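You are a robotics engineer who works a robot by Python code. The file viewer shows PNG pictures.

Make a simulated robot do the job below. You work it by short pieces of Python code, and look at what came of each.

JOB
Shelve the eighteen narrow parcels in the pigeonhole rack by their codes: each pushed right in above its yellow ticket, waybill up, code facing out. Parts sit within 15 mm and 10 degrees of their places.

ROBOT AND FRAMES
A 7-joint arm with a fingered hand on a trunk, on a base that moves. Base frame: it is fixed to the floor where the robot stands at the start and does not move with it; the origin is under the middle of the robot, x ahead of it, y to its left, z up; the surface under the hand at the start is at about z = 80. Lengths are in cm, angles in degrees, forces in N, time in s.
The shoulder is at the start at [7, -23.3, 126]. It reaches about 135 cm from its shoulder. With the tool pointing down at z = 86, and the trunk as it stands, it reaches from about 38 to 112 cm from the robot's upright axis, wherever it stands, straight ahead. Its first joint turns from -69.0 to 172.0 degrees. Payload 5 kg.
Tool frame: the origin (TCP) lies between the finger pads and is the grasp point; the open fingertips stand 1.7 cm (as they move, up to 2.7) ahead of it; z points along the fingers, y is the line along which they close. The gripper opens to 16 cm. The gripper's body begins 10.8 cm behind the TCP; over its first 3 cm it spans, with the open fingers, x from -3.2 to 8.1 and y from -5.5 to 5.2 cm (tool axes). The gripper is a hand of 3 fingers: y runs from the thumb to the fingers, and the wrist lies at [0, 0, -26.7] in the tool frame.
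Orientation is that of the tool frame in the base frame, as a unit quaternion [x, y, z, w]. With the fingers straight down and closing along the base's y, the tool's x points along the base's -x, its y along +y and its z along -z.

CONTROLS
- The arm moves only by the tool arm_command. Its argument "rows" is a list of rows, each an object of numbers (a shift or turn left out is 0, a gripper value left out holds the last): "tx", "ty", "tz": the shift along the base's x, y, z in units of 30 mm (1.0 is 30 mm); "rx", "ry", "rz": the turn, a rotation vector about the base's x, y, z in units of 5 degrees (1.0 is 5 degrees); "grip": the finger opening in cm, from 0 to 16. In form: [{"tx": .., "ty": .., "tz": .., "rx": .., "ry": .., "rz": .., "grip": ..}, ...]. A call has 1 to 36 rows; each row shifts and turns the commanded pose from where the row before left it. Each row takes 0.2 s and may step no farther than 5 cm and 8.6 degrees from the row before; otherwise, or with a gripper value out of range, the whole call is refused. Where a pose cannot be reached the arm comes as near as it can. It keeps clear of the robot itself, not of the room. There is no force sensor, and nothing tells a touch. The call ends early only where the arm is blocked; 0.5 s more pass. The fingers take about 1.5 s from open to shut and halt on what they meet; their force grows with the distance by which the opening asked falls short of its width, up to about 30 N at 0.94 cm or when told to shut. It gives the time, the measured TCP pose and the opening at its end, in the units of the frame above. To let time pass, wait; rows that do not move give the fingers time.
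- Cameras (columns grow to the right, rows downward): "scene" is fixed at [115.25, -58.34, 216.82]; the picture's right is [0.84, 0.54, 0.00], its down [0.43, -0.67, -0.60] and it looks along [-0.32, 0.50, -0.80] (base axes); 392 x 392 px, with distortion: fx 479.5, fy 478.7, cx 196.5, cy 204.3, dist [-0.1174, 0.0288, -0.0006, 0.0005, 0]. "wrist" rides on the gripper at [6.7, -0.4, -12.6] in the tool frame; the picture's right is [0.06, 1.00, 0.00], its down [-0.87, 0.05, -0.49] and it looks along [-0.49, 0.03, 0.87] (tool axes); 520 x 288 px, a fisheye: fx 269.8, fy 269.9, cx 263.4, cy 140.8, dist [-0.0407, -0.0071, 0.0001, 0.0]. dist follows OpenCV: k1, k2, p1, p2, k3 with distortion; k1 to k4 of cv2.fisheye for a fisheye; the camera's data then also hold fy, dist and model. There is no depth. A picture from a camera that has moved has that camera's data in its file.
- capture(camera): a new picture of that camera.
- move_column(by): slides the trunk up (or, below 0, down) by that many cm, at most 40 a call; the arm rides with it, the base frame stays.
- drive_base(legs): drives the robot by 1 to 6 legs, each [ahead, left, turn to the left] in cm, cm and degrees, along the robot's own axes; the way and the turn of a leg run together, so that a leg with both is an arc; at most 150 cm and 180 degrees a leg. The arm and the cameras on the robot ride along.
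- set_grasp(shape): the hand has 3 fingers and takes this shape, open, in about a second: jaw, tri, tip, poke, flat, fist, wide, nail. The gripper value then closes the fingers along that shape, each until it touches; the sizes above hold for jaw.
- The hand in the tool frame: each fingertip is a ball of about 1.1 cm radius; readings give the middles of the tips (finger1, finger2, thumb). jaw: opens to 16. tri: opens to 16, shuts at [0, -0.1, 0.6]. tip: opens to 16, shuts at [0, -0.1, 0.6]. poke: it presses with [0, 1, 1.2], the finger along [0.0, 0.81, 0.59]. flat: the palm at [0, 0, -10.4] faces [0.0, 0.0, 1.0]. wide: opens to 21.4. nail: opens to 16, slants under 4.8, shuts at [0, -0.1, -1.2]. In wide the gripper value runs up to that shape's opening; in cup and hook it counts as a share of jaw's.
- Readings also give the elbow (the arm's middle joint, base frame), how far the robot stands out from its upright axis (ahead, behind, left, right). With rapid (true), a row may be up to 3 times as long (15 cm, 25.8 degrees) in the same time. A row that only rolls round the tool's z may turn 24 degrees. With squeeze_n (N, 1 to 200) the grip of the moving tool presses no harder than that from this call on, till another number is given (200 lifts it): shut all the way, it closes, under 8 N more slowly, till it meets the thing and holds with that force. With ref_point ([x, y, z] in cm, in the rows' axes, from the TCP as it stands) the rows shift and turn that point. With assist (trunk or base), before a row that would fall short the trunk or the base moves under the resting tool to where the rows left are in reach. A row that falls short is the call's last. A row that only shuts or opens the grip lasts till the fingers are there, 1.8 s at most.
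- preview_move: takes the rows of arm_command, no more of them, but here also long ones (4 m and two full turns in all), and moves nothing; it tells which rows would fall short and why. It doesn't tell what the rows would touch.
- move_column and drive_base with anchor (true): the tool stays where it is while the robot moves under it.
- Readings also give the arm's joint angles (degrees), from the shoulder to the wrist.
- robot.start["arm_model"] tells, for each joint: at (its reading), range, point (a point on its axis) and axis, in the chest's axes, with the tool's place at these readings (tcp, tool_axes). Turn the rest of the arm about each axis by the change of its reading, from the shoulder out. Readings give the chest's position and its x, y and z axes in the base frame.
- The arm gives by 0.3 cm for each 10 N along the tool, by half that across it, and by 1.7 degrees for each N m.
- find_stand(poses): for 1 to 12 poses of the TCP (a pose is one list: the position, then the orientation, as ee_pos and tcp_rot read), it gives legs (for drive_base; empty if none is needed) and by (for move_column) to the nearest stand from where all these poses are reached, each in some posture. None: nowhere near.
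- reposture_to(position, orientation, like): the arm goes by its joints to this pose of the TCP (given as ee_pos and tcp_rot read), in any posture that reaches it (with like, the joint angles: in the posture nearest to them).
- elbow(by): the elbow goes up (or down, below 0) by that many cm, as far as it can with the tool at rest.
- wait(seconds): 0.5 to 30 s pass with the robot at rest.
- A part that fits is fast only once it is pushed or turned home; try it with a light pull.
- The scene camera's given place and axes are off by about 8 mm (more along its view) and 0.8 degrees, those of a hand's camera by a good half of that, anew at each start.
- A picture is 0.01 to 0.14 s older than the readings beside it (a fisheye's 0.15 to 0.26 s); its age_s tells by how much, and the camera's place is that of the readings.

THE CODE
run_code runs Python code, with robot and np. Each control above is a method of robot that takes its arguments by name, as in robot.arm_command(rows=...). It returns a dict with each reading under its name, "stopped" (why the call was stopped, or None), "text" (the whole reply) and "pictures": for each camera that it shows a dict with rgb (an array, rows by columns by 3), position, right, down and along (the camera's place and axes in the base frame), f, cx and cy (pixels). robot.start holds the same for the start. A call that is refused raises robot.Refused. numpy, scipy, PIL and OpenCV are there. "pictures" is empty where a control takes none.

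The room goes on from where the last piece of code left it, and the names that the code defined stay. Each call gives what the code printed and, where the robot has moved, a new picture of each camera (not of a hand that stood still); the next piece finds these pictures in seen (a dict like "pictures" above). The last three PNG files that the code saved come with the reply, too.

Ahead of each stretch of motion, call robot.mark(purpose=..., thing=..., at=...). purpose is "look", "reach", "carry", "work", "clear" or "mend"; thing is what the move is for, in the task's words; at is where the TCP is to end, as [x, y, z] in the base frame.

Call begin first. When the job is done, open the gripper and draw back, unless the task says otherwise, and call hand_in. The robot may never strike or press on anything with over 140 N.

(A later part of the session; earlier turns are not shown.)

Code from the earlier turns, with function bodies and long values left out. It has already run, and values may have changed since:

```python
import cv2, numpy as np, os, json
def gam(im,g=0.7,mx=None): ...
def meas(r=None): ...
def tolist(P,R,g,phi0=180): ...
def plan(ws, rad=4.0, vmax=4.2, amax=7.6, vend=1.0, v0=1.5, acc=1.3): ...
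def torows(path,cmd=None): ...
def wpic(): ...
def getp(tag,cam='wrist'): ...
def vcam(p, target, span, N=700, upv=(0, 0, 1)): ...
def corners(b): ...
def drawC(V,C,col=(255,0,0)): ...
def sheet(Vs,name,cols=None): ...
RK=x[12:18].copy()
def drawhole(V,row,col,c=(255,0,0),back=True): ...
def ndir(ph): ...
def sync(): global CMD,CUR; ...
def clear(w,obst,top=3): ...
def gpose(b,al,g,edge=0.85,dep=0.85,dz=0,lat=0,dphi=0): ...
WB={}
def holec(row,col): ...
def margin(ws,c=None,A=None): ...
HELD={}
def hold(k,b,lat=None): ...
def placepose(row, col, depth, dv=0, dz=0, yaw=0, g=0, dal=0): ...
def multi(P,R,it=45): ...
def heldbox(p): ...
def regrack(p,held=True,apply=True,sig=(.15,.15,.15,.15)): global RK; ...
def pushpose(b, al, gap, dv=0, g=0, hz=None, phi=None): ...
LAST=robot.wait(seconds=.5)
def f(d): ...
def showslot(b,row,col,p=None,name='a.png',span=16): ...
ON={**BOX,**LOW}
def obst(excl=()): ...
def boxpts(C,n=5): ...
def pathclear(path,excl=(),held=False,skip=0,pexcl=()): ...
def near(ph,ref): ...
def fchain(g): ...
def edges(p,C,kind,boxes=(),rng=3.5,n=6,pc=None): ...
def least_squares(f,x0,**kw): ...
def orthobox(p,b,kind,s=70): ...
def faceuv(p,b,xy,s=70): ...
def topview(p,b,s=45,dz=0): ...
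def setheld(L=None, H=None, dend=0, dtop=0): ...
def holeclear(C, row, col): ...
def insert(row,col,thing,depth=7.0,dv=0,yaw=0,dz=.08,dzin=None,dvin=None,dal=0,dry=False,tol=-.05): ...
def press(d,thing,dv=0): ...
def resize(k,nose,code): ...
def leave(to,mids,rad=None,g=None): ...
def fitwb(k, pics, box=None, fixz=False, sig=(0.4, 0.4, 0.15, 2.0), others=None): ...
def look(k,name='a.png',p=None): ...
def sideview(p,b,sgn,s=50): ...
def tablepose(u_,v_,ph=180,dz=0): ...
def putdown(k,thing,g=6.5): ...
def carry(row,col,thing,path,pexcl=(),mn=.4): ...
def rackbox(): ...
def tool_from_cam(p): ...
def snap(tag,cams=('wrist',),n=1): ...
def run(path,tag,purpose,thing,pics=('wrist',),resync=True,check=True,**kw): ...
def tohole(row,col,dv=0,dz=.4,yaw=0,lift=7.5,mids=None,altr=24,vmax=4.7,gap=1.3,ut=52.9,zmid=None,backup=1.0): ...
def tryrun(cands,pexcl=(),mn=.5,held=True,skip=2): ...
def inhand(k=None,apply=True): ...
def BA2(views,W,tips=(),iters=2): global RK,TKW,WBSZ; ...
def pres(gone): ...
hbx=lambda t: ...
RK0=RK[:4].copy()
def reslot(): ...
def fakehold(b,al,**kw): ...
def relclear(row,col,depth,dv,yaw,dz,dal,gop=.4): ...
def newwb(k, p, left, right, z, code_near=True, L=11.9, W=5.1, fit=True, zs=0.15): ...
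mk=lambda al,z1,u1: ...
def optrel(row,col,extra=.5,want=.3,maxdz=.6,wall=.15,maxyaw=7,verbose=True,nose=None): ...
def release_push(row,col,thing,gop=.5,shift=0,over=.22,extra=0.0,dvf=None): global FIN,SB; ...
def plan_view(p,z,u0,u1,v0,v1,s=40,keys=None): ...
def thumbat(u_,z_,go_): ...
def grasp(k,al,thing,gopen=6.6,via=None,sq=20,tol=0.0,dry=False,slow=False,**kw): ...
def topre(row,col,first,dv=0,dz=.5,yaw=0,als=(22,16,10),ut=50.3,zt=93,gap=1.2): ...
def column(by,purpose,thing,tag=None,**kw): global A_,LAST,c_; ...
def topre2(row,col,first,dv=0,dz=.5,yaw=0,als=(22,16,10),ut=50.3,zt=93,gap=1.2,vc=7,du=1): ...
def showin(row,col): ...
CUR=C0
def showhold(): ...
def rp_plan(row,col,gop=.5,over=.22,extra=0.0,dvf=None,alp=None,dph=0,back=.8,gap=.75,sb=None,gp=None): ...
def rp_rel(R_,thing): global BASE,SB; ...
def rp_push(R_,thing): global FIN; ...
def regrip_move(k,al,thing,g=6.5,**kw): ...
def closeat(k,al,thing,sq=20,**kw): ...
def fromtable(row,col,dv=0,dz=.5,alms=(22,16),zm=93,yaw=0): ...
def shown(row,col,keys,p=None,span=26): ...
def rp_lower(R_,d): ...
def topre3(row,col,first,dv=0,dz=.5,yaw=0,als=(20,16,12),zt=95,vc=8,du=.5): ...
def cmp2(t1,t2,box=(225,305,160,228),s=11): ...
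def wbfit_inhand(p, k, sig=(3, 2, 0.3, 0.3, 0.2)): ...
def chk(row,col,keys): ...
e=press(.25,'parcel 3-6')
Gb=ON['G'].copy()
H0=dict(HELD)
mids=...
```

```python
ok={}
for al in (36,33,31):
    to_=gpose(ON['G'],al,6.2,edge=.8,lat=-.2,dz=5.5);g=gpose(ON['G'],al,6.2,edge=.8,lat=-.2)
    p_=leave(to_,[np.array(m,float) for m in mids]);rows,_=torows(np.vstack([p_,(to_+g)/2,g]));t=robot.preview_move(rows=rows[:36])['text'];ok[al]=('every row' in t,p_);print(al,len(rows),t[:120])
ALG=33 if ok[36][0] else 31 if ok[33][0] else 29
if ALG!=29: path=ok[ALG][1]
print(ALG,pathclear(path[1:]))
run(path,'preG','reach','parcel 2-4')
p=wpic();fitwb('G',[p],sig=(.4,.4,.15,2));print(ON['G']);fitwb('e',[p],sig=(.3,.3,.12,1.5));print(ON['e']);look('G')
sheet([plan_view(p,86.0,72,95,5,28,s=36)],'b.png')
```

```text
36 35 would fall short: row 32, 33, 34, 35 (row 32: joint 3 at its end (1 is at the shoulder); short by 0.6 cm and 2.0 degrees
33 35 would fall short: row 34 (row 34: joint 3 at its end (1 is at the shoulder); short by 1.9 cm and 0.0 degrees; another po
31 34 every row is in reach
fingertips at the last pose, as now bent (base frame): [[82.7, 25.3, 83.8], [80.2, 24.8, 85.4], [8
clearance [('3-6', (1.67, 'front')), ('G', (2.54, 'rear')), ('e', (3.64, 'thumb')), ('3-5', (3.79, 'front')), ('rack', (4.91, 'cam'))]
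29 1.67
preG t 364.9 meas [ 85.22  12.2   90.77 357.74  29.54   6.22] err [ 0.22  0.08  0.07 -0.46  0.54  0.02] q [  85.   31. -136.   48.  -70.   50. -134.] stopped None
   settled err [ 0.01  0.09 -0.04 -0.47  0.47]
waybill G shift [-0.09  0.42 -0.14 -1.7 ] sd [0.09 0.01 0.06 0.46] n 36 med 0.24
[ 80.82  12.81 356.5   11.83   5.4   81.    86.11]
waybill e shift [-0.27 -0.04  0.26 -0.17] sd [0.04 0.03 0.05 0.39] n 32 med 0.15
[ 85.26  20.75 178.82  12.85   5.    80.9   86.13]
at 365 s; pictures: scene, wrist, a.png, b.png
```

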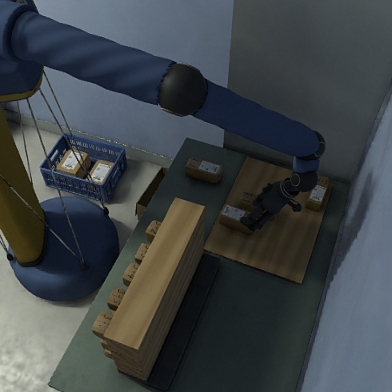

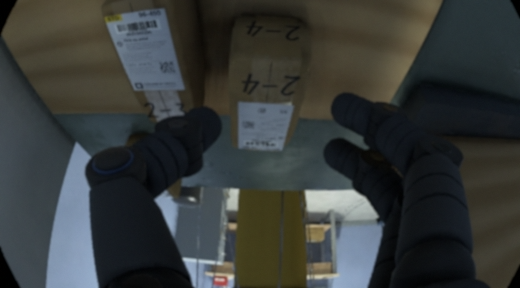

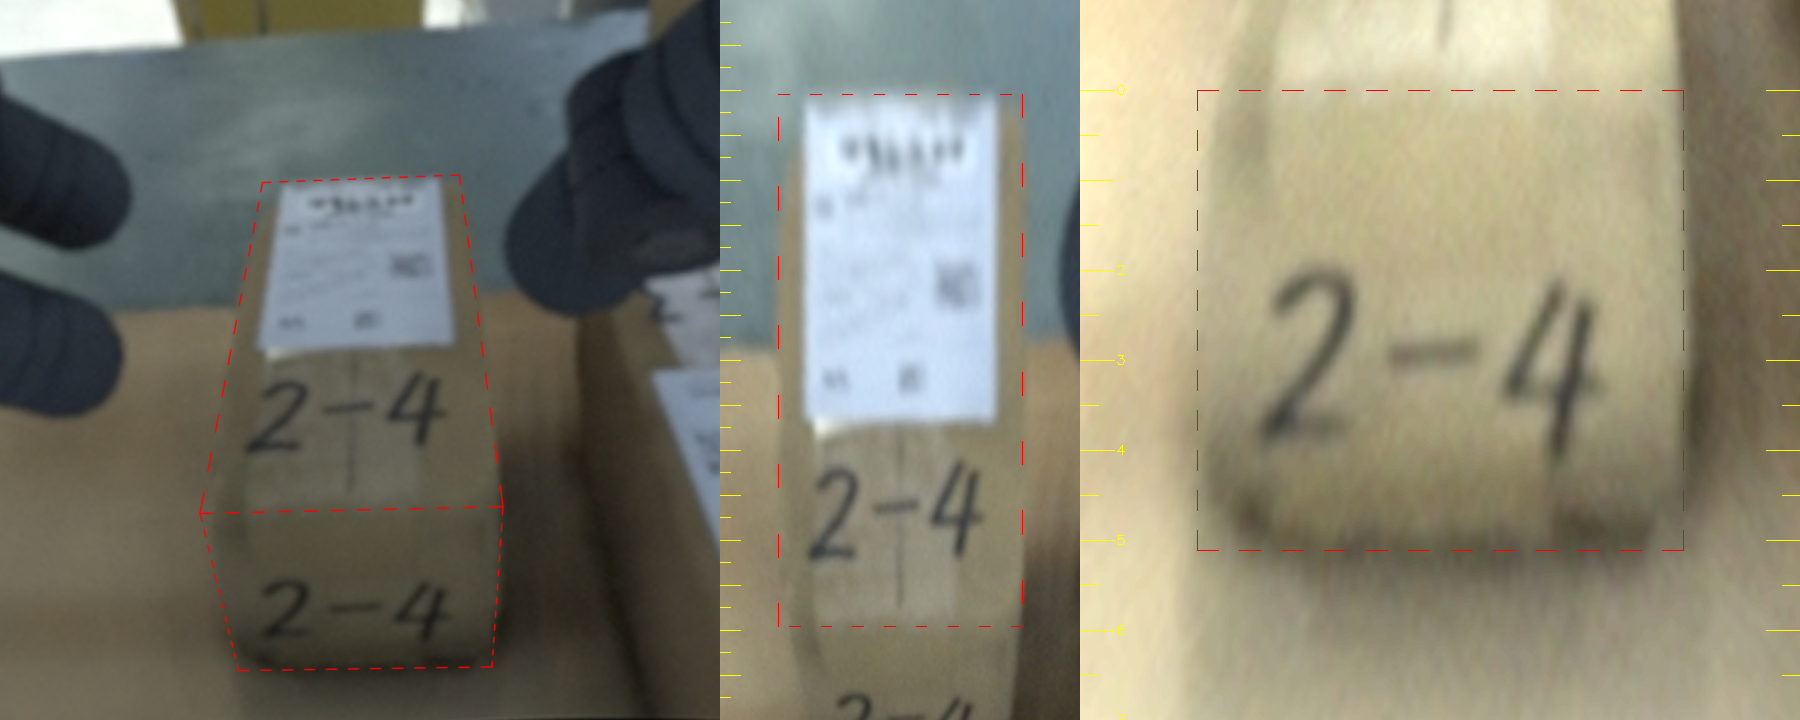

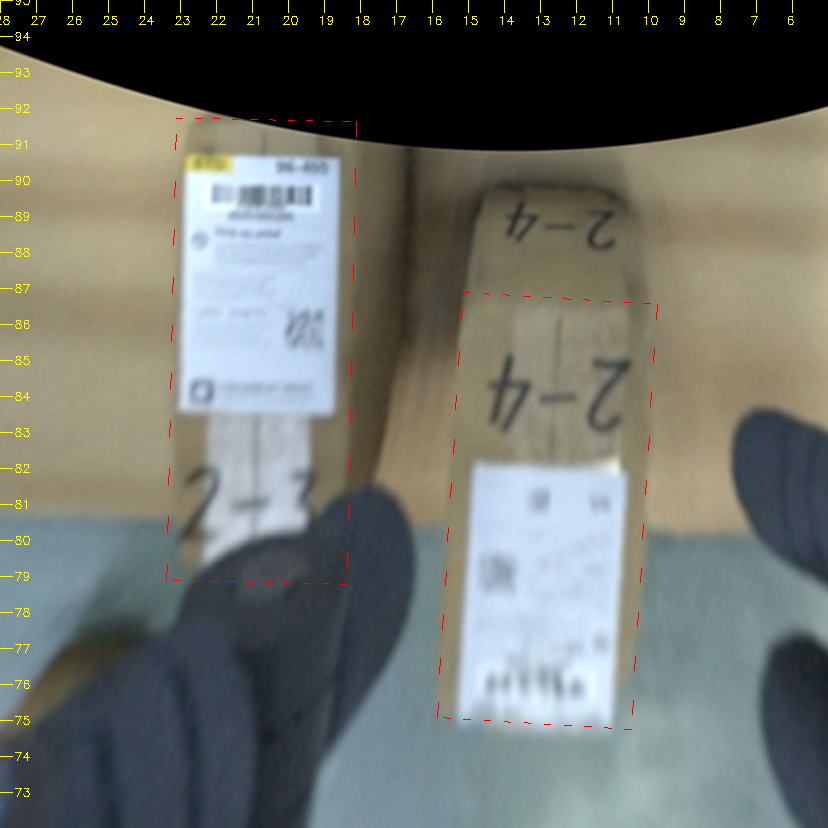

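```python
b=ON['G'];b[5]=80.9;ob=obst()
for dep in (-.9,-.3,.3,.85):
    out=[]
    for lat in (0,-.2,-.4,-.6,-.8):
        w=gpose(b,29,6.2,dep=dep,lat=lat,edge=.85);c=clear(w,ob,30);d={k:min(x[0] for x in c if x[1]==k) if any(x[1]==k for x in c) else 9 for k in ('G','e')}
        out.append(f"{lat}:G{d['G']:.2f} e{d['e']:.2f}")
    print(dep,' | '.join(out))
```

```text
-0.9 0:G0.40 e0.30 | -0.2:G0.21 e0.48 | -0.4:G0.02 e0.65 | -0.6:G-0.18 e0.84 | -0.8:G-0.37 e1.01
-0.3 0:G0.40 e0.03 | -0.2:G0.20 e0.21 | -0.4:G-0.00 e0.39 | -0.6:G-0.20 e0.56 | -0.8:G-0.40 e0.75
0.3 0:G0.40 e-0.24 | -0.2:G0.20 e-0.06 | -0.4:G-0.00 e0.12 | -0.6:G-0.20 e0.30 | -0.8:G-0.40 e0.48
0.85 0:G0.40 e-0.48 | -0.2:G0.20 e-0.30 | -0.4:G-0.00 e-0.13 | -0.6:G-0.20 e0.05 | -0.8:G-0.40 e0.24
at 365 s; pictures: none, as the robot has not moved
```

```python
ws=[gpose(b,29,6.2,dep=d,lat=l,edge=.85) for d,l in ((-3.4,-.15),(-2.1,-.15),(-1.1,-.18),(-.5,-.22),(0,-.36),(.45,-.53),(.85,-.68),(.85,-.68))]
sh=ws[-1].copy();sh[5]=0
r=run(np.array(ws+[sh]),'hG','reach','parcel 2-4',squeeze_n=20);print(r['fingertips'],r['opening'])
WB['G'][:2]+=ndir(b[2])[:2]*-.2
fitwb('G',[wpic()],sig=(.5,.5,.1,3));print(ON['G'])
b=ON['G'];w=tolist(*meas(),0,b[2]);hold('G',b);ON.pop('G');CUR[5]=0;HELD['W']=r['opening']+.2
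HELD['dphi']=b[2]-w[3];HELD['lat']=(np.array([b[0],b[1],0])-w[:3])@ndir(w[3]);print(HELD);showhold()
```

```text
hG t 367.6 meas [ 85.02  11.63  85.09 357.02  28.92   5.24] err [ 0.21 -0.26  0.04  0.52 -0.08  5.24] q [  80.   29. -136.   42.  -67.   51. -134.] stopped None
   settled err [-0.02  0.03  0.1   0.51 -0.2 ]
[[1.48, 3.81, 0.68], [-1.53, 3.58, 0.65], [-0.04, -3.94, 0.52]] 5.24
waybill G shift [-0.06 -0.06  0.03 -3.54] sd [0.09 0.01 0.04 0.43] n 34 med 0.17
[ 80.74  12.42 352.97  11.83   5.4   80.9   86.14]
{'k': 'G', 'al': np.float64(28.795742209933305), 'ax': np.float64(4.076437454809935), 'lat': 0.0, 'dz': np.float64(-4.251674145503912), 'L': np.float64(11.83), 'W': 5.29, 'H': np.float64(5.239661557251793), 'pitch': 0.0, 'dphi': 0.0} lat before 0.28710921804693296
{'k': 'G', 'al': np.float64(28.795742209933305), 'ax': np.float64(4.076437454809935), 'lat': np.float64(0.28710921804693296), 'dz': np.float64(-4.251674145503912), 'L': np.float64(11.83), 'W': 5.44, 'H': np.float64(5.239661557251793), 'pitch': 0.0, 'dphi': np.float64(-4.047669999114191)}
at 368 s; pictures: scene, wrist, a.png
```

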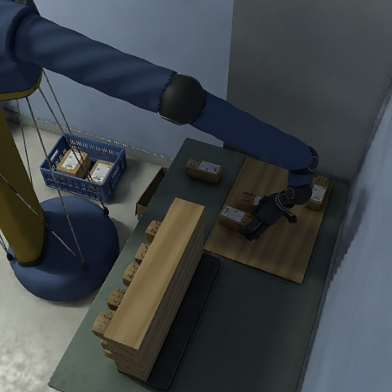

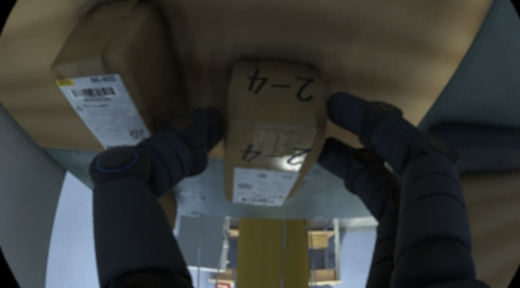

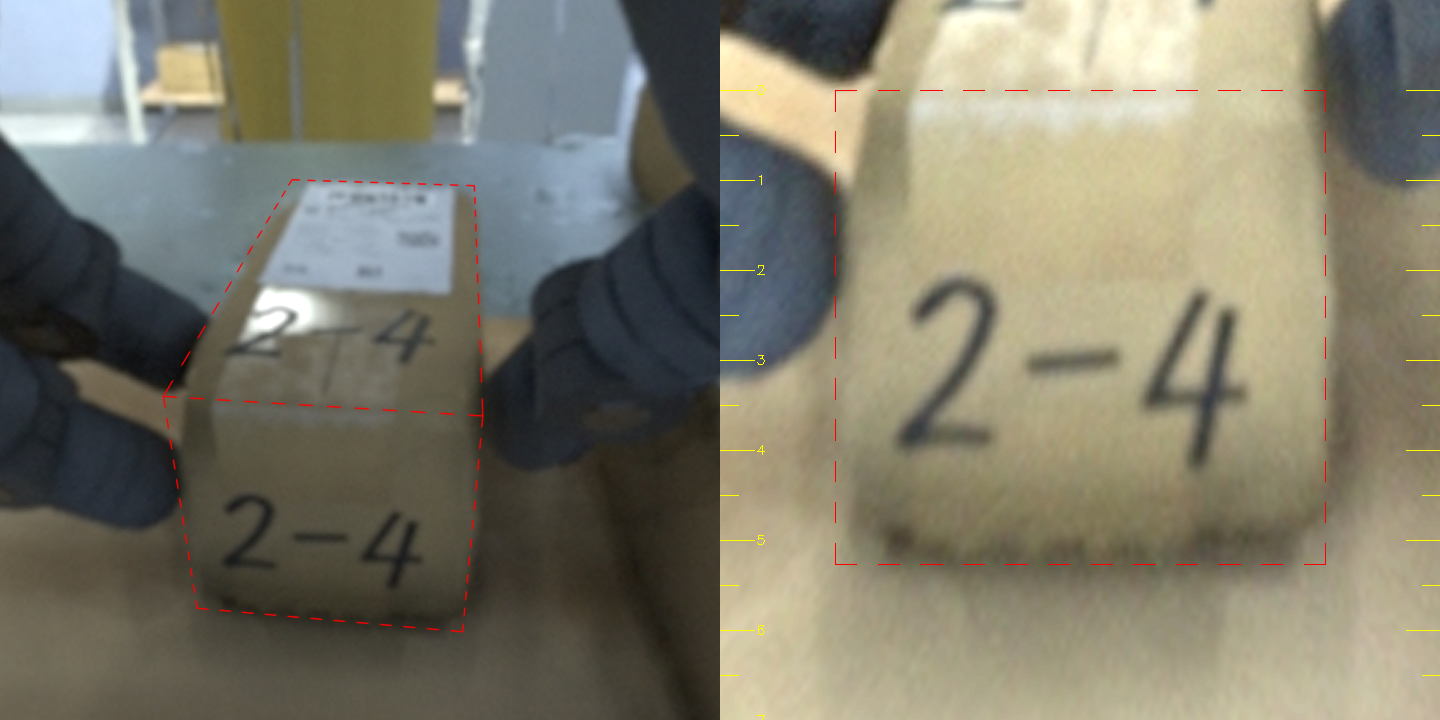

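```python
for ex in (-.4,-.7,-1.0): optrel(2,4,extra=ex,wall=.2,want=.3,maxdz=.3)
g=CUR.copy();pre=placepose(2,4,-1.2,.2,.38,0);pre[3]=near(pre[3],180);u1=49.3
cands=[]
for phm,alm,zm in ((204,20,97),(194,18,96),(188,14,96)):
    ws=[CUR,[g[0],g[1]-.3,g[2]+8,g[3]-4,27,0],[71,16,97,276,21,0],[52,11,zm,phm,alm,0],[u1,-5,zm+.5,185,alm+1,0],[u1,pre[1]+.3,pre[2]+.1,pre[3],pre[4]-1,0],pre]
    cands.append(plan(ws,rad=[3,9,7,7,2],vmax=4.7,amax=8.3))
path=tryrun(cands,mn=1.1);print(len(path))
```

```text
2-4 depth 5.51 dv,yaw,dz,dal [ 0.48 -4.61  0.05  0.49] nose -0.2 clear {'3-3': 0.12, '2-5': 0.14, '3-5': 0.77} gaps [0.16 0.68 0.05 0.68]
2-4 depth 5.21 dv,yaw,dz,dal [ 0.44 -4.75  0.05  0.47] nose -0.25 clear {'3-3': 0.38, '2-5': 0.29} gaps [0.2  0.65 0.05 0.68]
2-4 depth 4.92 dv,yaw,dz,dal [ 0.38 -3.54  0.06  0.5 ] nose -0.14 clear {'3-3': 0.75, '2-5': 0.3} gaps [0.26 0.71 0.06 0.68]
clearance [('rack', (1.2, 'parcel')), ('2-1', (1.77, 'parcel')), ('3-4', (2.4, 'parcel')), ('e', (2.45, 'thumb')), ('2-5', (2.48, 'parcel'))]
32 every row is in reach
fingertips at the last pose, as now bent (base frame): [[57.5, -14.6, 96.1], [60.1, -14.1, 97.5], [60.8, -21.7, 97.0]]
32
at 368 s; pictures: scene, wrist
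```

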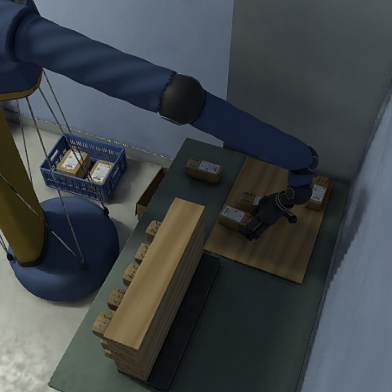

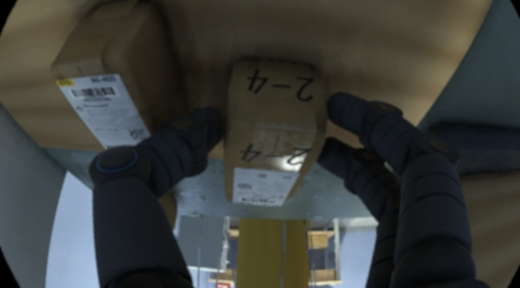

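```python
carry(2,4,'parcel 2-4',path);H1=dict(HELD);inhand();rackbox();reslot();chk(2,4,('2-5','3-3'));print(HELD)
sheet([cv2.resize(gam(getp(t)['rgb'][160:228,220:305][::-1,::-1]),None,fx=10,fy=10,interpolation=cv2.INTER_CUBIC) for t in ('hG','piG')],'c.png')
```

```text
32 rows
clearance [('rack', (1.2, 'parcel')), ('2-1', (1.77, 'parcel')), ('3-4', (2.4, 'parcel')), ('e', (2.45, 'thumb')), ('2-5', (2.48, 'parcel'))]
piG t 374.5 meas [ 54.32 -30.03  97.3  184.34  28.53   5.2 ] err [ 0.05 -0.49 -0.28 -0.04 -0.27  5.2 ] q [  58.  112. -115.  128.   -7.  -31.   15.] stopped None
   settled err [ 0.11 -0.44 -0.05 -0.07 -0.24]
[[1.43, 3.64, 0.64], [-1.48, 3.48, 0.62], [0.02, -3.64, 0.46]]
rack shift [ 0.04  0.04  0.18 -0.01  0.32] sd [0.12 0.04 0.04 0.15] n 2 med 0.27 -> [ 65.48 -25.97  84.12   0.33]
at grip: waybill along/lat/z/yaw [ 0.   -0.   -0.   -0.05] size [6.95 4.2 ] edges [6 8 8 8]
since grip: nose-down, yaw, dx,dy,dz [ 1.88  0.56 -0.    0.06 -0.02] edges [8 8 8 8]
in hand: yaw -3.54 lat at TCP 0.06 waybill centre [ 6.26 -0.33  0.76] model top 0.99 model centre 6.24
{'k': 'G', 'al': np.float64(28.795742209933305), 'ax': np.float64(4.069362477210393), 'lat': np.float64(0.19087495423907447), 'dz': np.float64(-4.2725406505897), 'L': np.float64(11.83), 'W': 5.44, 'H': np.float64(5.239661557251793), 'pitch': np.float64(1.8772442159044977), 'dphi': np.float64(-3.5427674145080084)}
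at 375 s; pictures: scene, wrist, a.png, b.png, c.png
```

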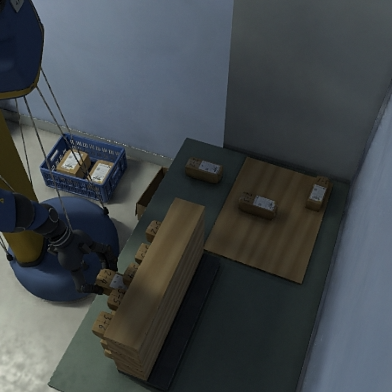

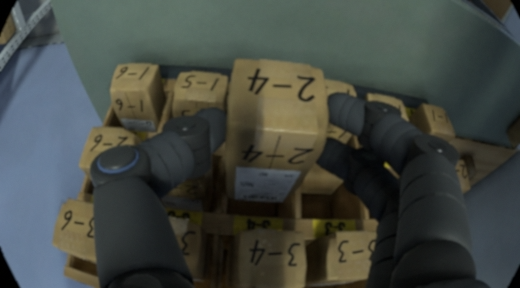

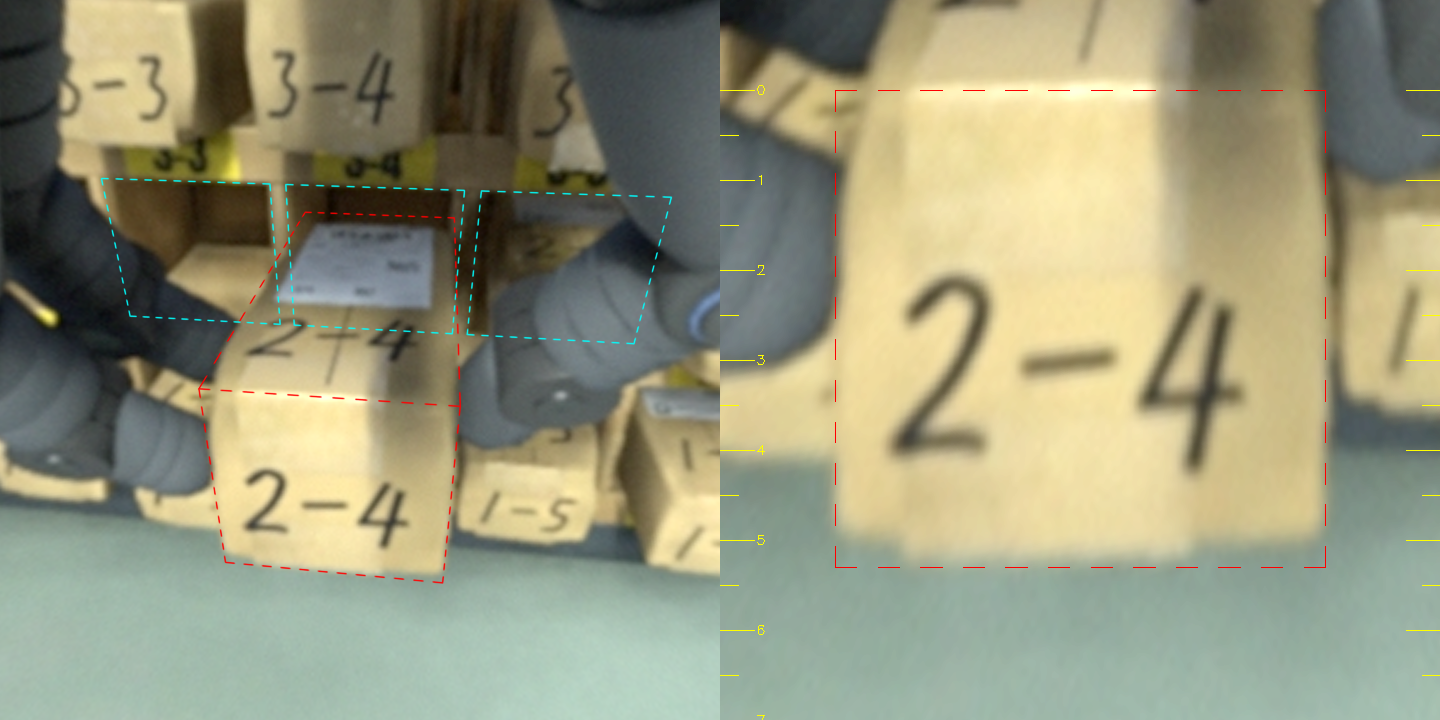

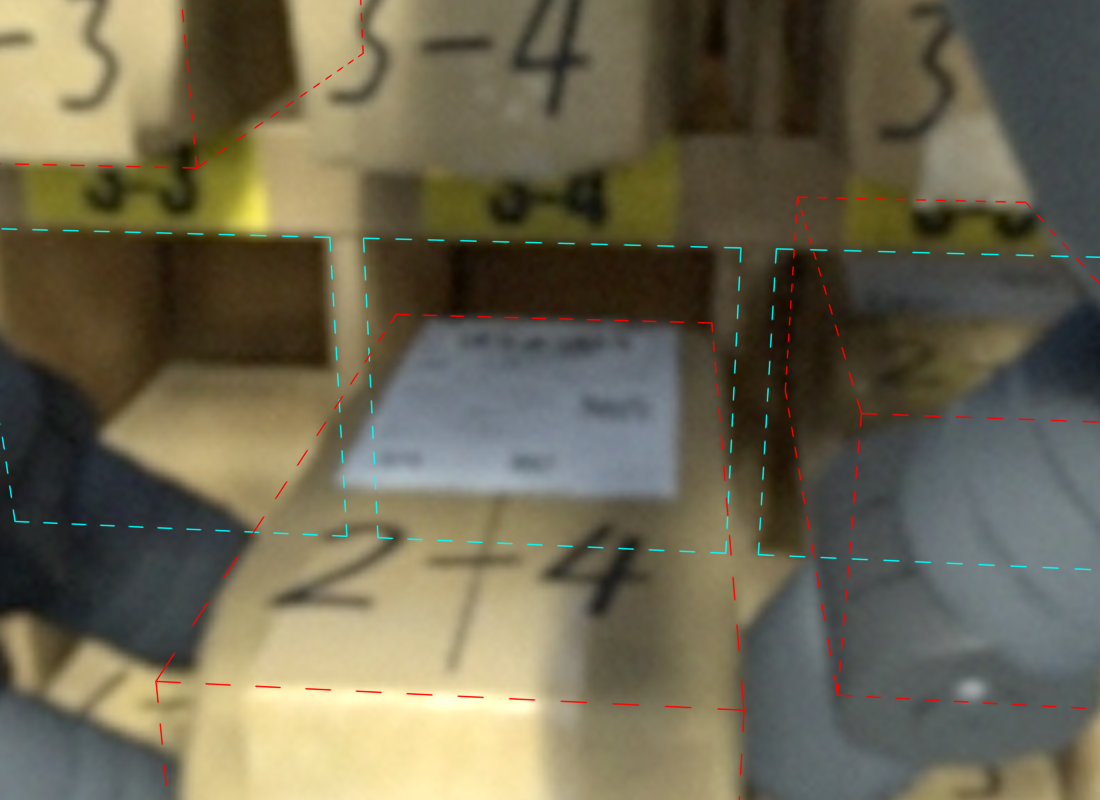

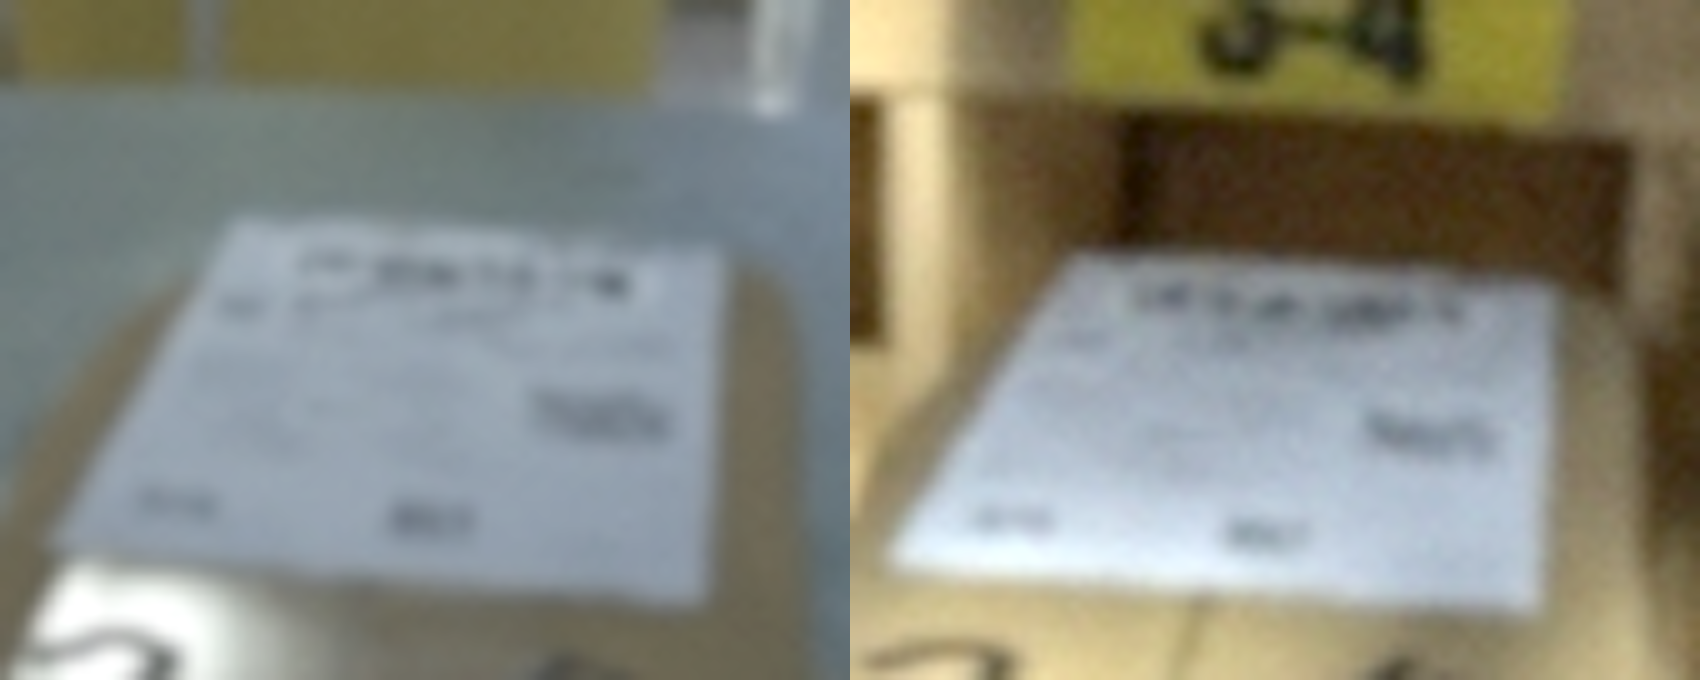

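```python
RK[2]+=.04;rackbox();reslot()
o=optrel(2,4,extra=-.65,wall=.25,want=.3,maxdz=.3);o['dz']=max(o['dz'],.15)
insert(2,4,'parcel 2-4',dzin=.36,**o);showin(2,4)
```

```text
2-4 depth 5.26 dv,yaw,dz,dal [ 0.37 -5.62  0.05  0.49] nose -0.45 clear {'3-3': 0.29, '2-5': 0.29} gaps [0.25 0.5  0.05 0.68]
hole gaps L,R,floor,ceil [0.25 0.5  0.15 0.41]
clearance [('3-3', (0.26, 'front')), ('2-5', (0.44, 'thumb')), ('3-5', (1.15, 'thumb')), ('3-4', (2.41, 'parcel')), ('1-3', (3.1, 'parcel'))]
open [(0.25, '3-3', 'front'), (0.28, '2-5', 'thumb'), (1.15, '3-5', 'thumb'), (1.91, 'rack', 'front')]
inG t 376.1 meas [ 60.78 -28.86  97.45 178.08  31.33   5.2 ] err [ 0.03  0.02 -0.11 -0.17  0.17  5.2 ] q [  61.  107. -112.  125.  -12.  -36.   24.] stopped None
   settled err [ 0.13  0.05 -0.13 -0.07  0.24]
at 376 s; pictures: scene, wrist, a.png
```

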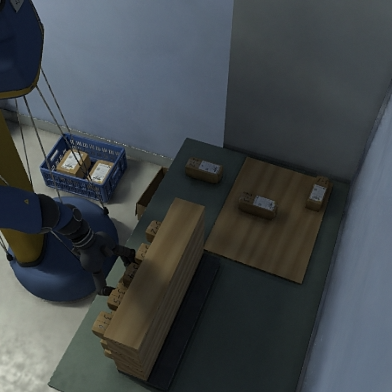

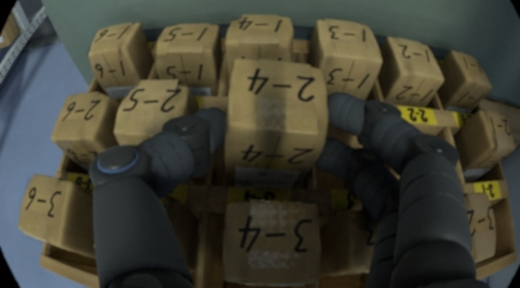

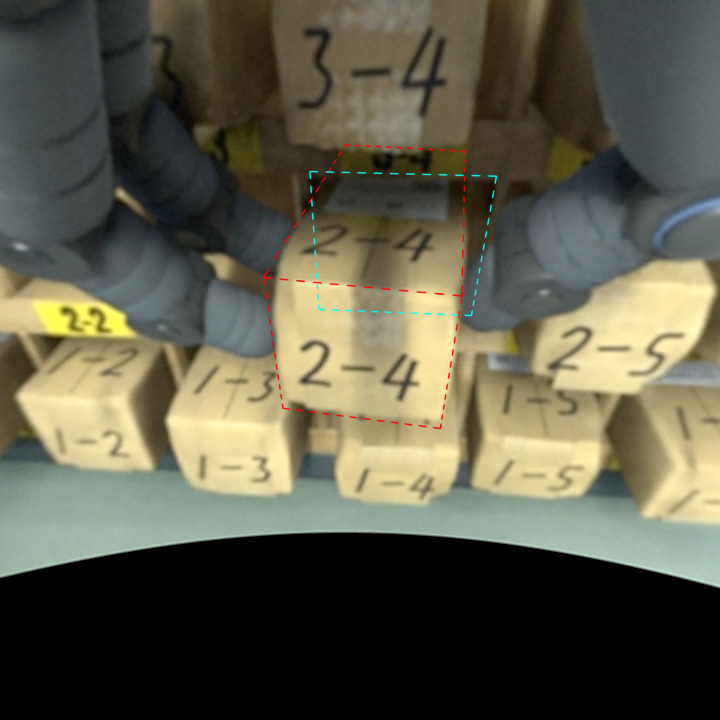

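```python
for alp,dph in ((31,-5),(31,-9),(35,-9)):
    R_=rp_plan(2,4,gop=.42,alp=alp,dph=dph,back=1.4,gap=1.25,dvf=-.45)
R_=rp_plan(2,4,gop=.42,alp=31,dph=-8,back=1.4,gap=1.25,dvf=-.45)
rp_rel(R_,'parcel 2-4')
p=wpic();C=corners(R_['sb']);V=vcam(p,C[[0,1,4,5]].mean(0),20,900);drawC(V,C);drawhole(V,2,4,(0,255,255),False);sheet([V['rgb']],'a.png')
```

```text
depth 5.35 yaw -5.7 final dv -0.45 back (-0.01, 'own', 'rear') push (0.69, '2-5', 'thumb') 8 8
depth 5.35 yaw -5.7 final dv -0.45 back (-0.0, 'own', 'rear') push (1.22, '2-5', 'thumb') 7 8
depth 5.35 yaw -5.7 final dv -0.45 back (-0.01, 'own', 'front') push (1.17, '2-5', 'thumb') 8 8
depth 5.35 yaw -5.7 final dv -0.45 back (-0.01, 'own', 'front') push (1.09, '2-5', 'thumb') 8 8
relG t 379.7 meas [ 54.84 -31.83  95.52 172.31  31.46   5.85] err [ 0.21  0.24 -0.02 -0.02  0.46 -0.01] q [  59.  109. -120.  127.   -2.  -40.   23.] stopped None
   settled err [ 0.34  0.18  0.06 -0.08  0.44]
at 380 s; pictures: scene, wrist, a.png
```

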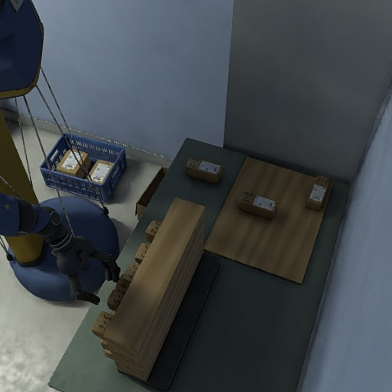

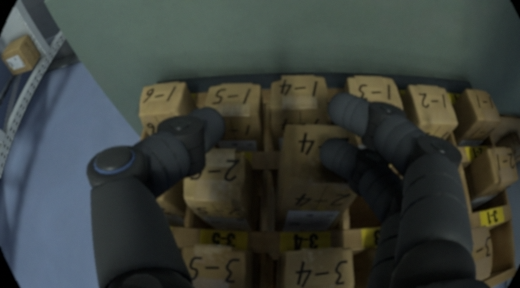

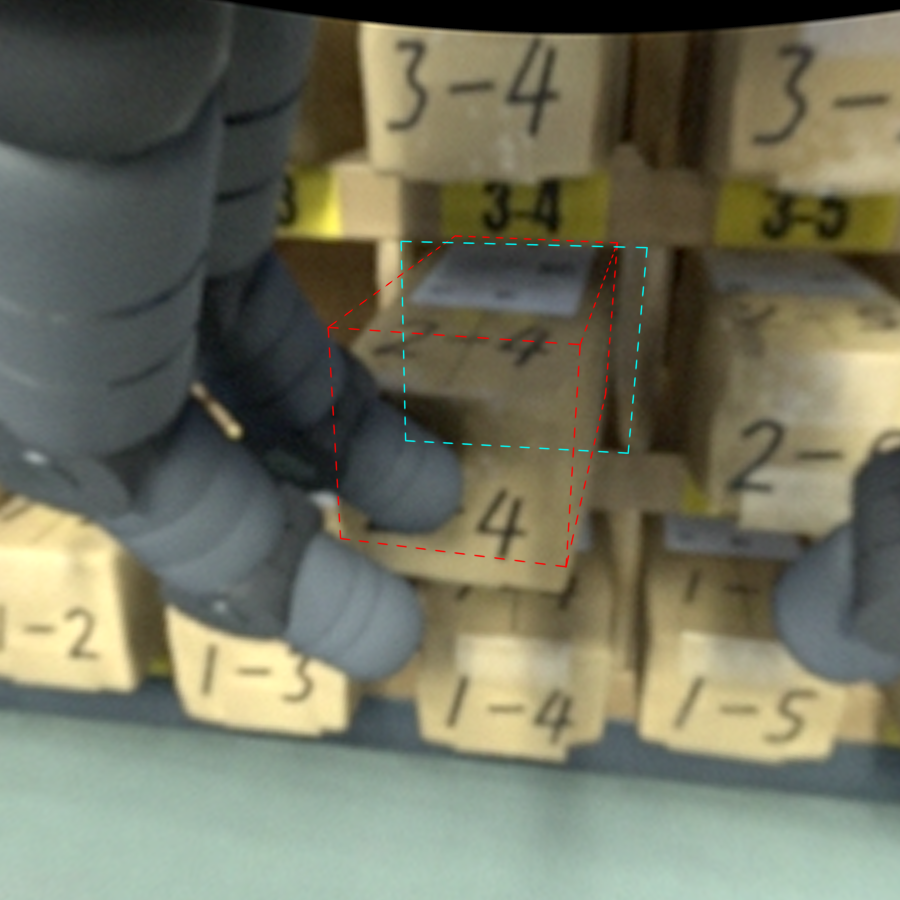

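```python
p2=R_['p2'].copy();tr=p2[:,0]-CUR[0];print(tr)
p2[:,2]+=np.clip((tr-.4)/2.2,0,1)*.95;p2[:,0]-=.15*np.clip(tr/3,0,1);R_['p2']=p2;print(min(clear(w,obst(),1)[0] for w in p2))
rp_push(R_,'parcel 2-4')
```

```text
[0.54 1.34 2.14 2.95 3.75 4.26 4.4  4.47]
(1.24, '2-5', 'thumb')
puG t 381.8 meas [ 58.67 -33.43  96.39 172.64  30.87   5.89] err [-0.28  0.21 -0.1   0.31 -0.13  0.03] q [  60.  109. -115.  124.  -10.  -36.   27.] stopped None
   settled err [-0.16  0.16  0.13  0.41  0.03]
give [-0.5  -0.02  0.07  0.48 -0.41] [[1.46, 3.98, 0.61], [-1.53, 4.05, 0.59], [0.01, -4.09, 0.49]]
at 382 s; pictures: scene, wrist, a.png
```

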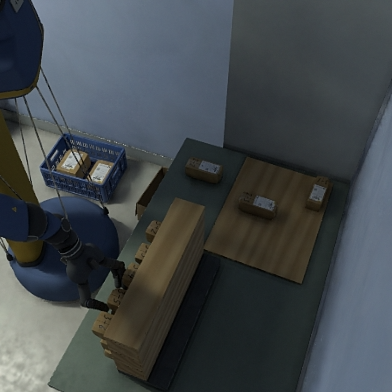

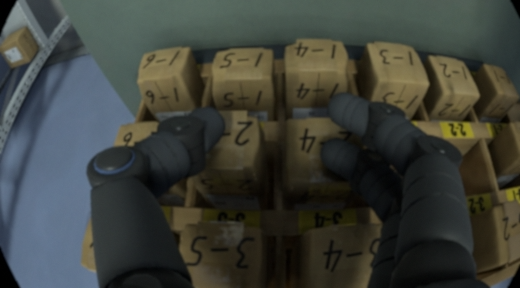

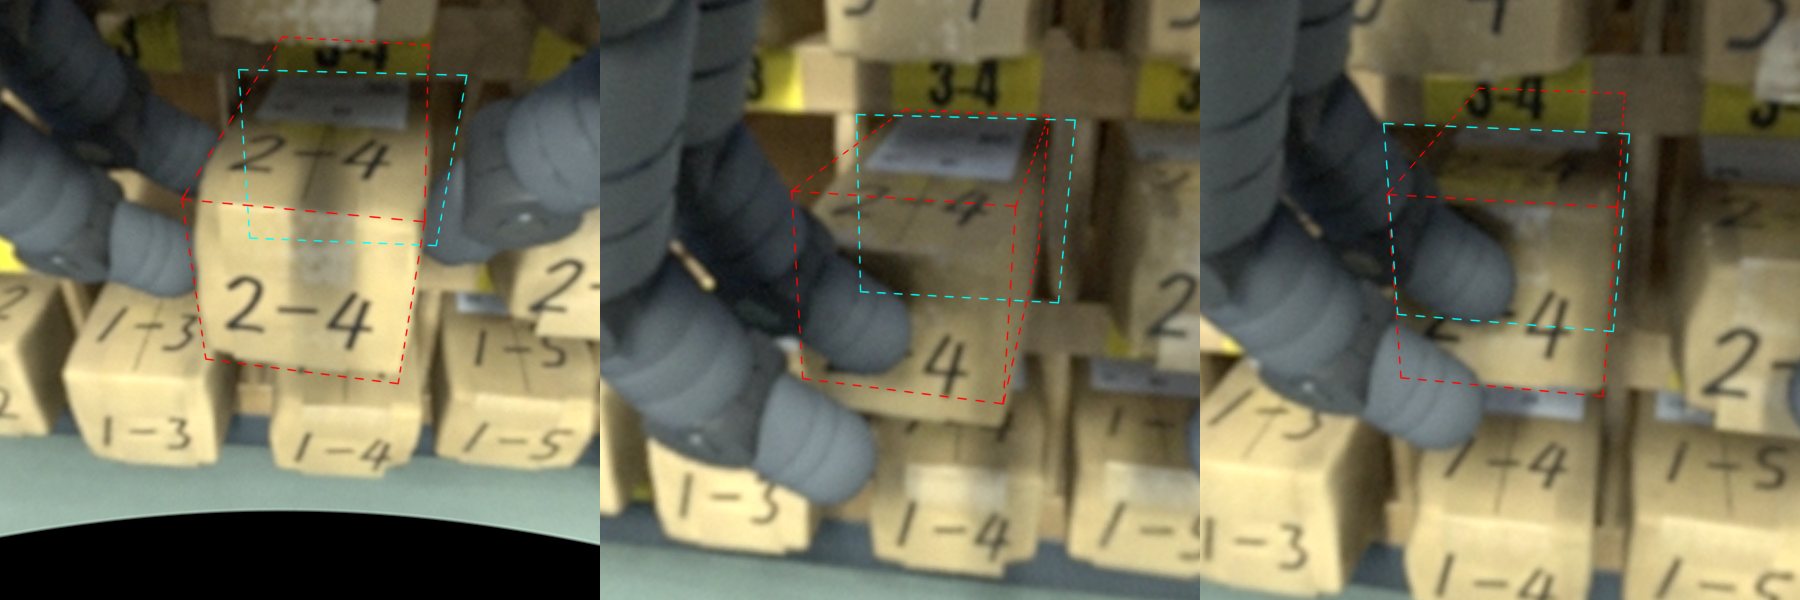

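```python
RK[:4]=RK0;rackbox();reslot();sync()
ON['e'][6]=86.05;WB['e'][2]=86.05
H0=dict(HELD)
for al in (32,36,40,44):
    fakehold(ON['e'],al);print(al,clear(gpose(ON['e'],al,6.5),obst(('e',)),2),end=' ');optrel(2,3,extra=.55,nose=-.5,wall=.22,want=.35,maxdz=.4)
HELD.clear();HELD.update(H0)
al=40
to=gpose(ON['e'],al,6.5,dz=5.5);g=gpose(ON['e'],al,6.5)
mids=[[51.5,-25,97,177,24,6.5],[51.5,8,96,180,20,6.5],[68,19,94,179,32,6.5]]
path=leave(to,[np.array(m,float) for m in mids]);print(len(path),pathclear(path[1:]))
rows,_=torows(np.vstack([path,(to+g)/2,g]));print(robot.preview_move(rows=rows)['text'][:300])
```

```text
32 [(1.63, 'board', 'rear'), (2.42, 'board', 'thumb')] 2-3 depth 6.97 dv,yaw,dz,dal [0.49 1.37 0.06 0.49] nose 0.69 clear {'3-2': 0.02, '2-4': 0.25} gaps [0.2  1.34 0.06 0.75]
36 [(1.45, 'board', 'rear'), (2.25, 'table', 'rear')] 2-3 depth 6.97 dv,yaw,dz,dal [0.36 0.53 0.05 0.49] nose 0.44 clear {'3-2': 0.3, '2-4': 0.34} gaps [0.42 1.21 0.05 0.76]
40 [(1.29, 'board', 'rear'), (2.09, 'table', 'rear')] 2-3 depth 6.97 dv,yaw,dz,dal [-0.1  -2.56  0.05  0.2 ] nose -0.47 clear {'3-2': 0.37, '2-4': 0.35} gaps [0.95 0.44 0.05 0.79]
44 [(1.13, 'board', 'rear'), (1.93, 'table', 'rear')] 2-3 depth 6.97 dv,yaw,dz,dal [-0.13 -2.38  0.06  0.03] nose -0.48 clear {'3-2': 0.7, '2-4': 0.35} gaps [0.99 0.43 0.06 0.8 ]
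clearance [('2-4', (1.87, 'front')), ('e', (2.2, 'rear')), ('2-5', (3.11, 'thumb')), ('3-4', (3.26, 'front')), ('b', (6.18, 'rear'))]
20 1.87
every row is in reach
fingertips at the last pose, as now bent (base frame): [[73.3, 40.8, 83.1], [75.6, 41.1, 85.0], [75.8, 33.0, 84.1]]
at 382 s; pictures: scene, wrist
```

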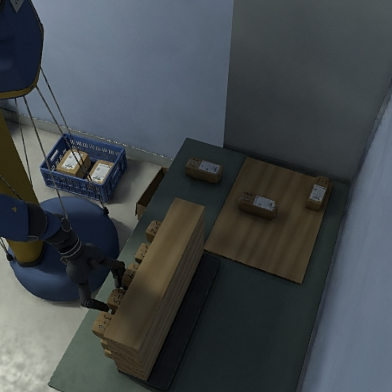

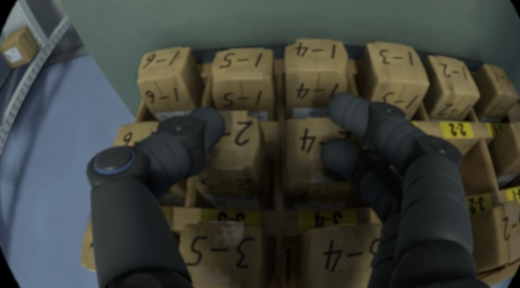

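```python
H0=dict(HELD)
for k,col,al in (('e',3,40),('b',2,44),('b',2,40)):
    fakehold(ON[k],al);a=placepose(2,col,-1.2,0,.35,0);b_=placepose(2,col,6.9,0,.2,-3);print(k,al,a,margin([a,b_])[0])
    rows,_=torows(plan([CUR,np.r_[CUR[0]-4,CUR[1:]],[50,-5,96,180,22,0],[49.5,a[1],a[2],180,al-2,0],a,b_]));print(robot.preview_move(rows=rows)['text'][:200].split('\n')[0])
HELD.clear();HELD.update(H0)
```

```text
e 40 [ 52.99 -22.43  97.1  180.33  40.     0.  ] [10.01 14.92]
every row is in reach
b 44 [ 52.84 -15.12  97.12 180.33  44.     0.  ] [ 7.15 12.14]
every row is in reach
b 40 [ 52.94 -15.12  97.23 180.33  40.     0.  ] [ 6.56 11.92]
every row is in reach
at 382 s; pictures: scene, wrist
```

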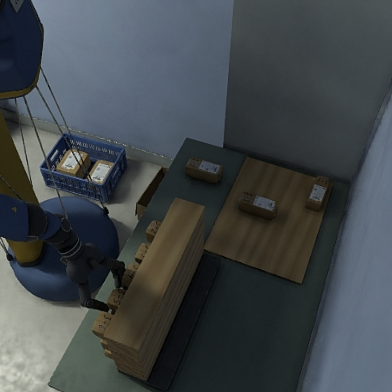

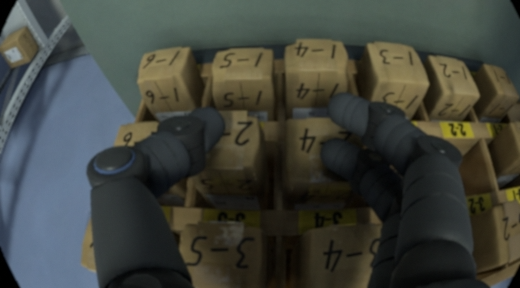

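```python
run(path,'pree','reach','parcel 2-3')
fitwb('e',[wpic()],sig=(.4,.4,.15,2));print(ON['e']);look('e')
```

```text
pree t 386.9 meas [ 80.9   20.88  90.08 178.02  40.33   6.51] err [ 0.45  0.03 -0.12 -0.8   0.33  0.01] q [  72.   48. -108.  102.  -50.  -58.   75.] stopped None
   settled err [ 0.41  0.11 -0.05 -0.57  0.35]
waybill e shift [ 0.09  0.02  0.16 -0.04] sd [0.1  0.01 0.05 0.45] n 35 med 0.16
[ 85.35  20.77 178.79  12.85   5.    80.9   86.21]
at 387 s; pictures: scene, wrist, a.png
```

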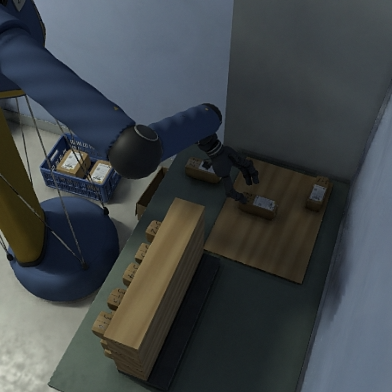

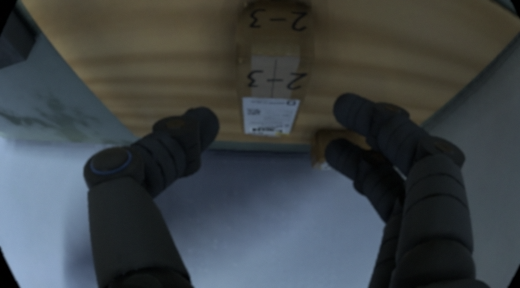

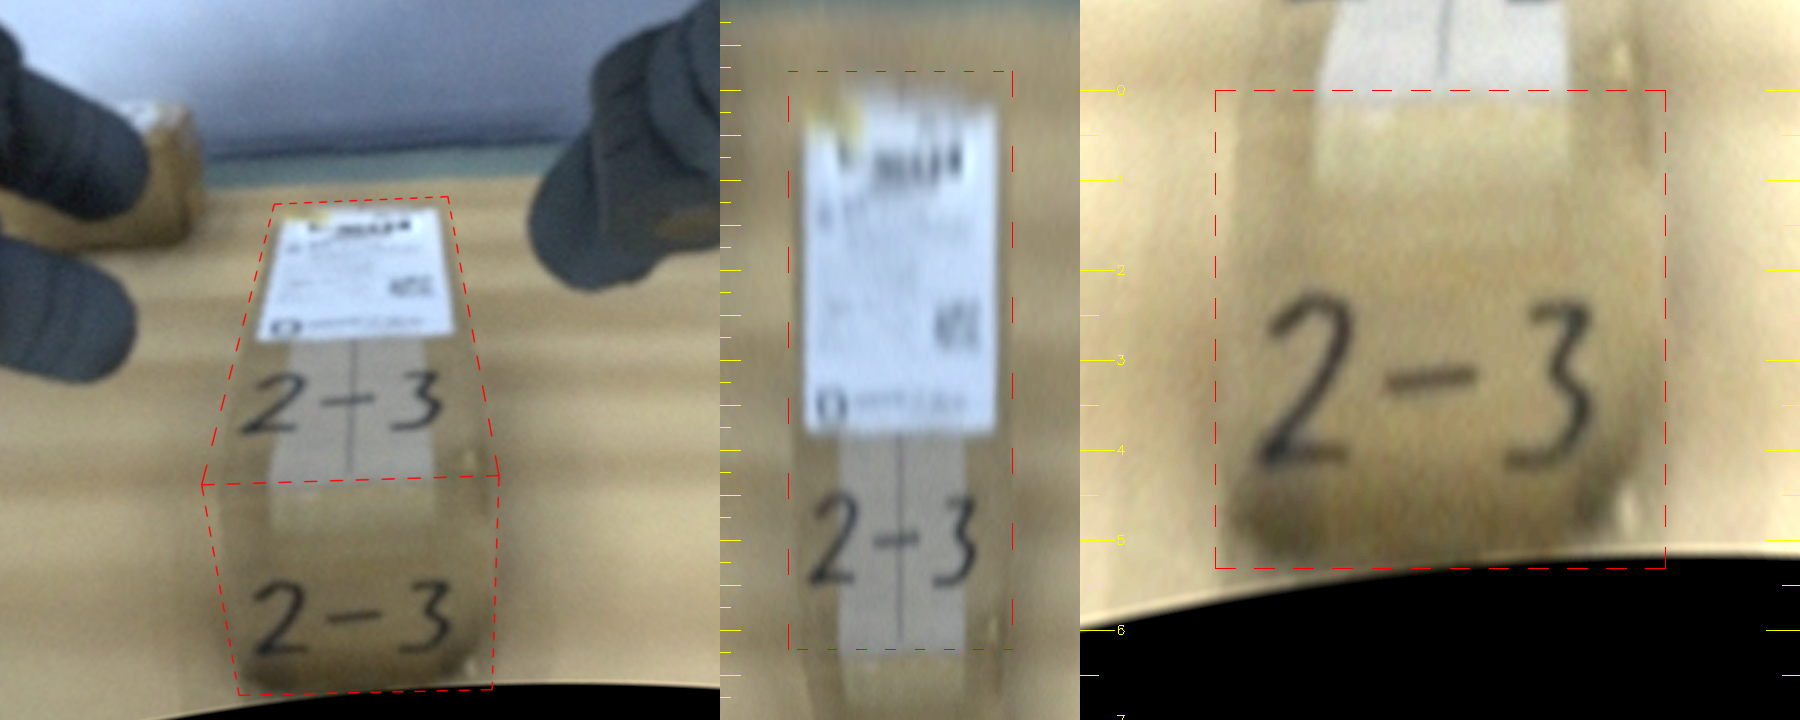

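```python
grasp('e',40,'parcel 2-3',gopen=6.4,edge=1.1,dep=.92);showhold()
g=CUR.copy();pre=placepose(2,3,-1.2,-.05,.36,0);pre[3]=near(pre[3],180);u1=49.0
cands=[]
for alm,zm in ((24,98),(20,98),(16,98)):
    ws=[CUR,[g[0]-1,g[1]-.3,g[2]+7,180,39,0],[65,18,95,180,30,0],[u1+1.5,9,zm,180,alm,0],[u1+.3,-6,zm,180,alm+1,0],[u1-.3,pre[1]+.3,pre[2]+.2,pre[3],pre[4]-2,0],pre]
    cands.append(plan(ws,rad=[3,8,7,7,2],vmax=4.6,amax=7.8))
path=tryrun(cands,mn=1.1);print(len(path))
```

```text
clearance [('e', (0.7, 'rear'))]
he t 389.6 meas [ 80.68  20.9   84.58 178.65  39.91   4.61] err [-0.11  0.04 -0.2  -0.14 -0.09  4.61] q [  69.   46. -112.   98.  -42.  -58.   70.] stopped None
   settled err [-0.11 -0.17 -0.11  0.04 -0.08]
[[1.52, 3.33, 0.57], [-1.46, 3.44, 0.56], [0.05, -3.41, 0.46]]
{'k': 'e', 'al': np.float64(39.920546757772776), 'ax': np.float64(4.665821603764118), 'lat': 0.0, 'dz': np.float64(-3.7741363046364995), 'L': np.float64(12.85), 'W': 4.66, 'H': np.float64(5.305999787317347), 'pitch': 0.0, 'dphi': 0.0} lat before -0.17107285996725377
clearance [('2-1', (1.02, 'parcel')), ('rack', (1.2, 'parcel')), ('3-3', (2.35, 'parcel')), ('2-4', (2.61, 'parcel')), ('1-3', (3.01, 'parcel'))]
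clearance [('2-1', (1.13, 'parcel')), ('rack', (1.2, 'parcel')), ('3-3', (2.35, 'parcel')), ('2-4', (2.61, 'parcel')), ('1-3', (2.91, 'parcel'))]
19 every row is in reach
fingertips at the last pose, as now bent (base frame): [[55.1, -7.9, 95.7], [57.4, -7.4, 97.6], [57.6, -14.3, 96.7]]
19
at 390 s; pictures: scene, wrist, a.png
```

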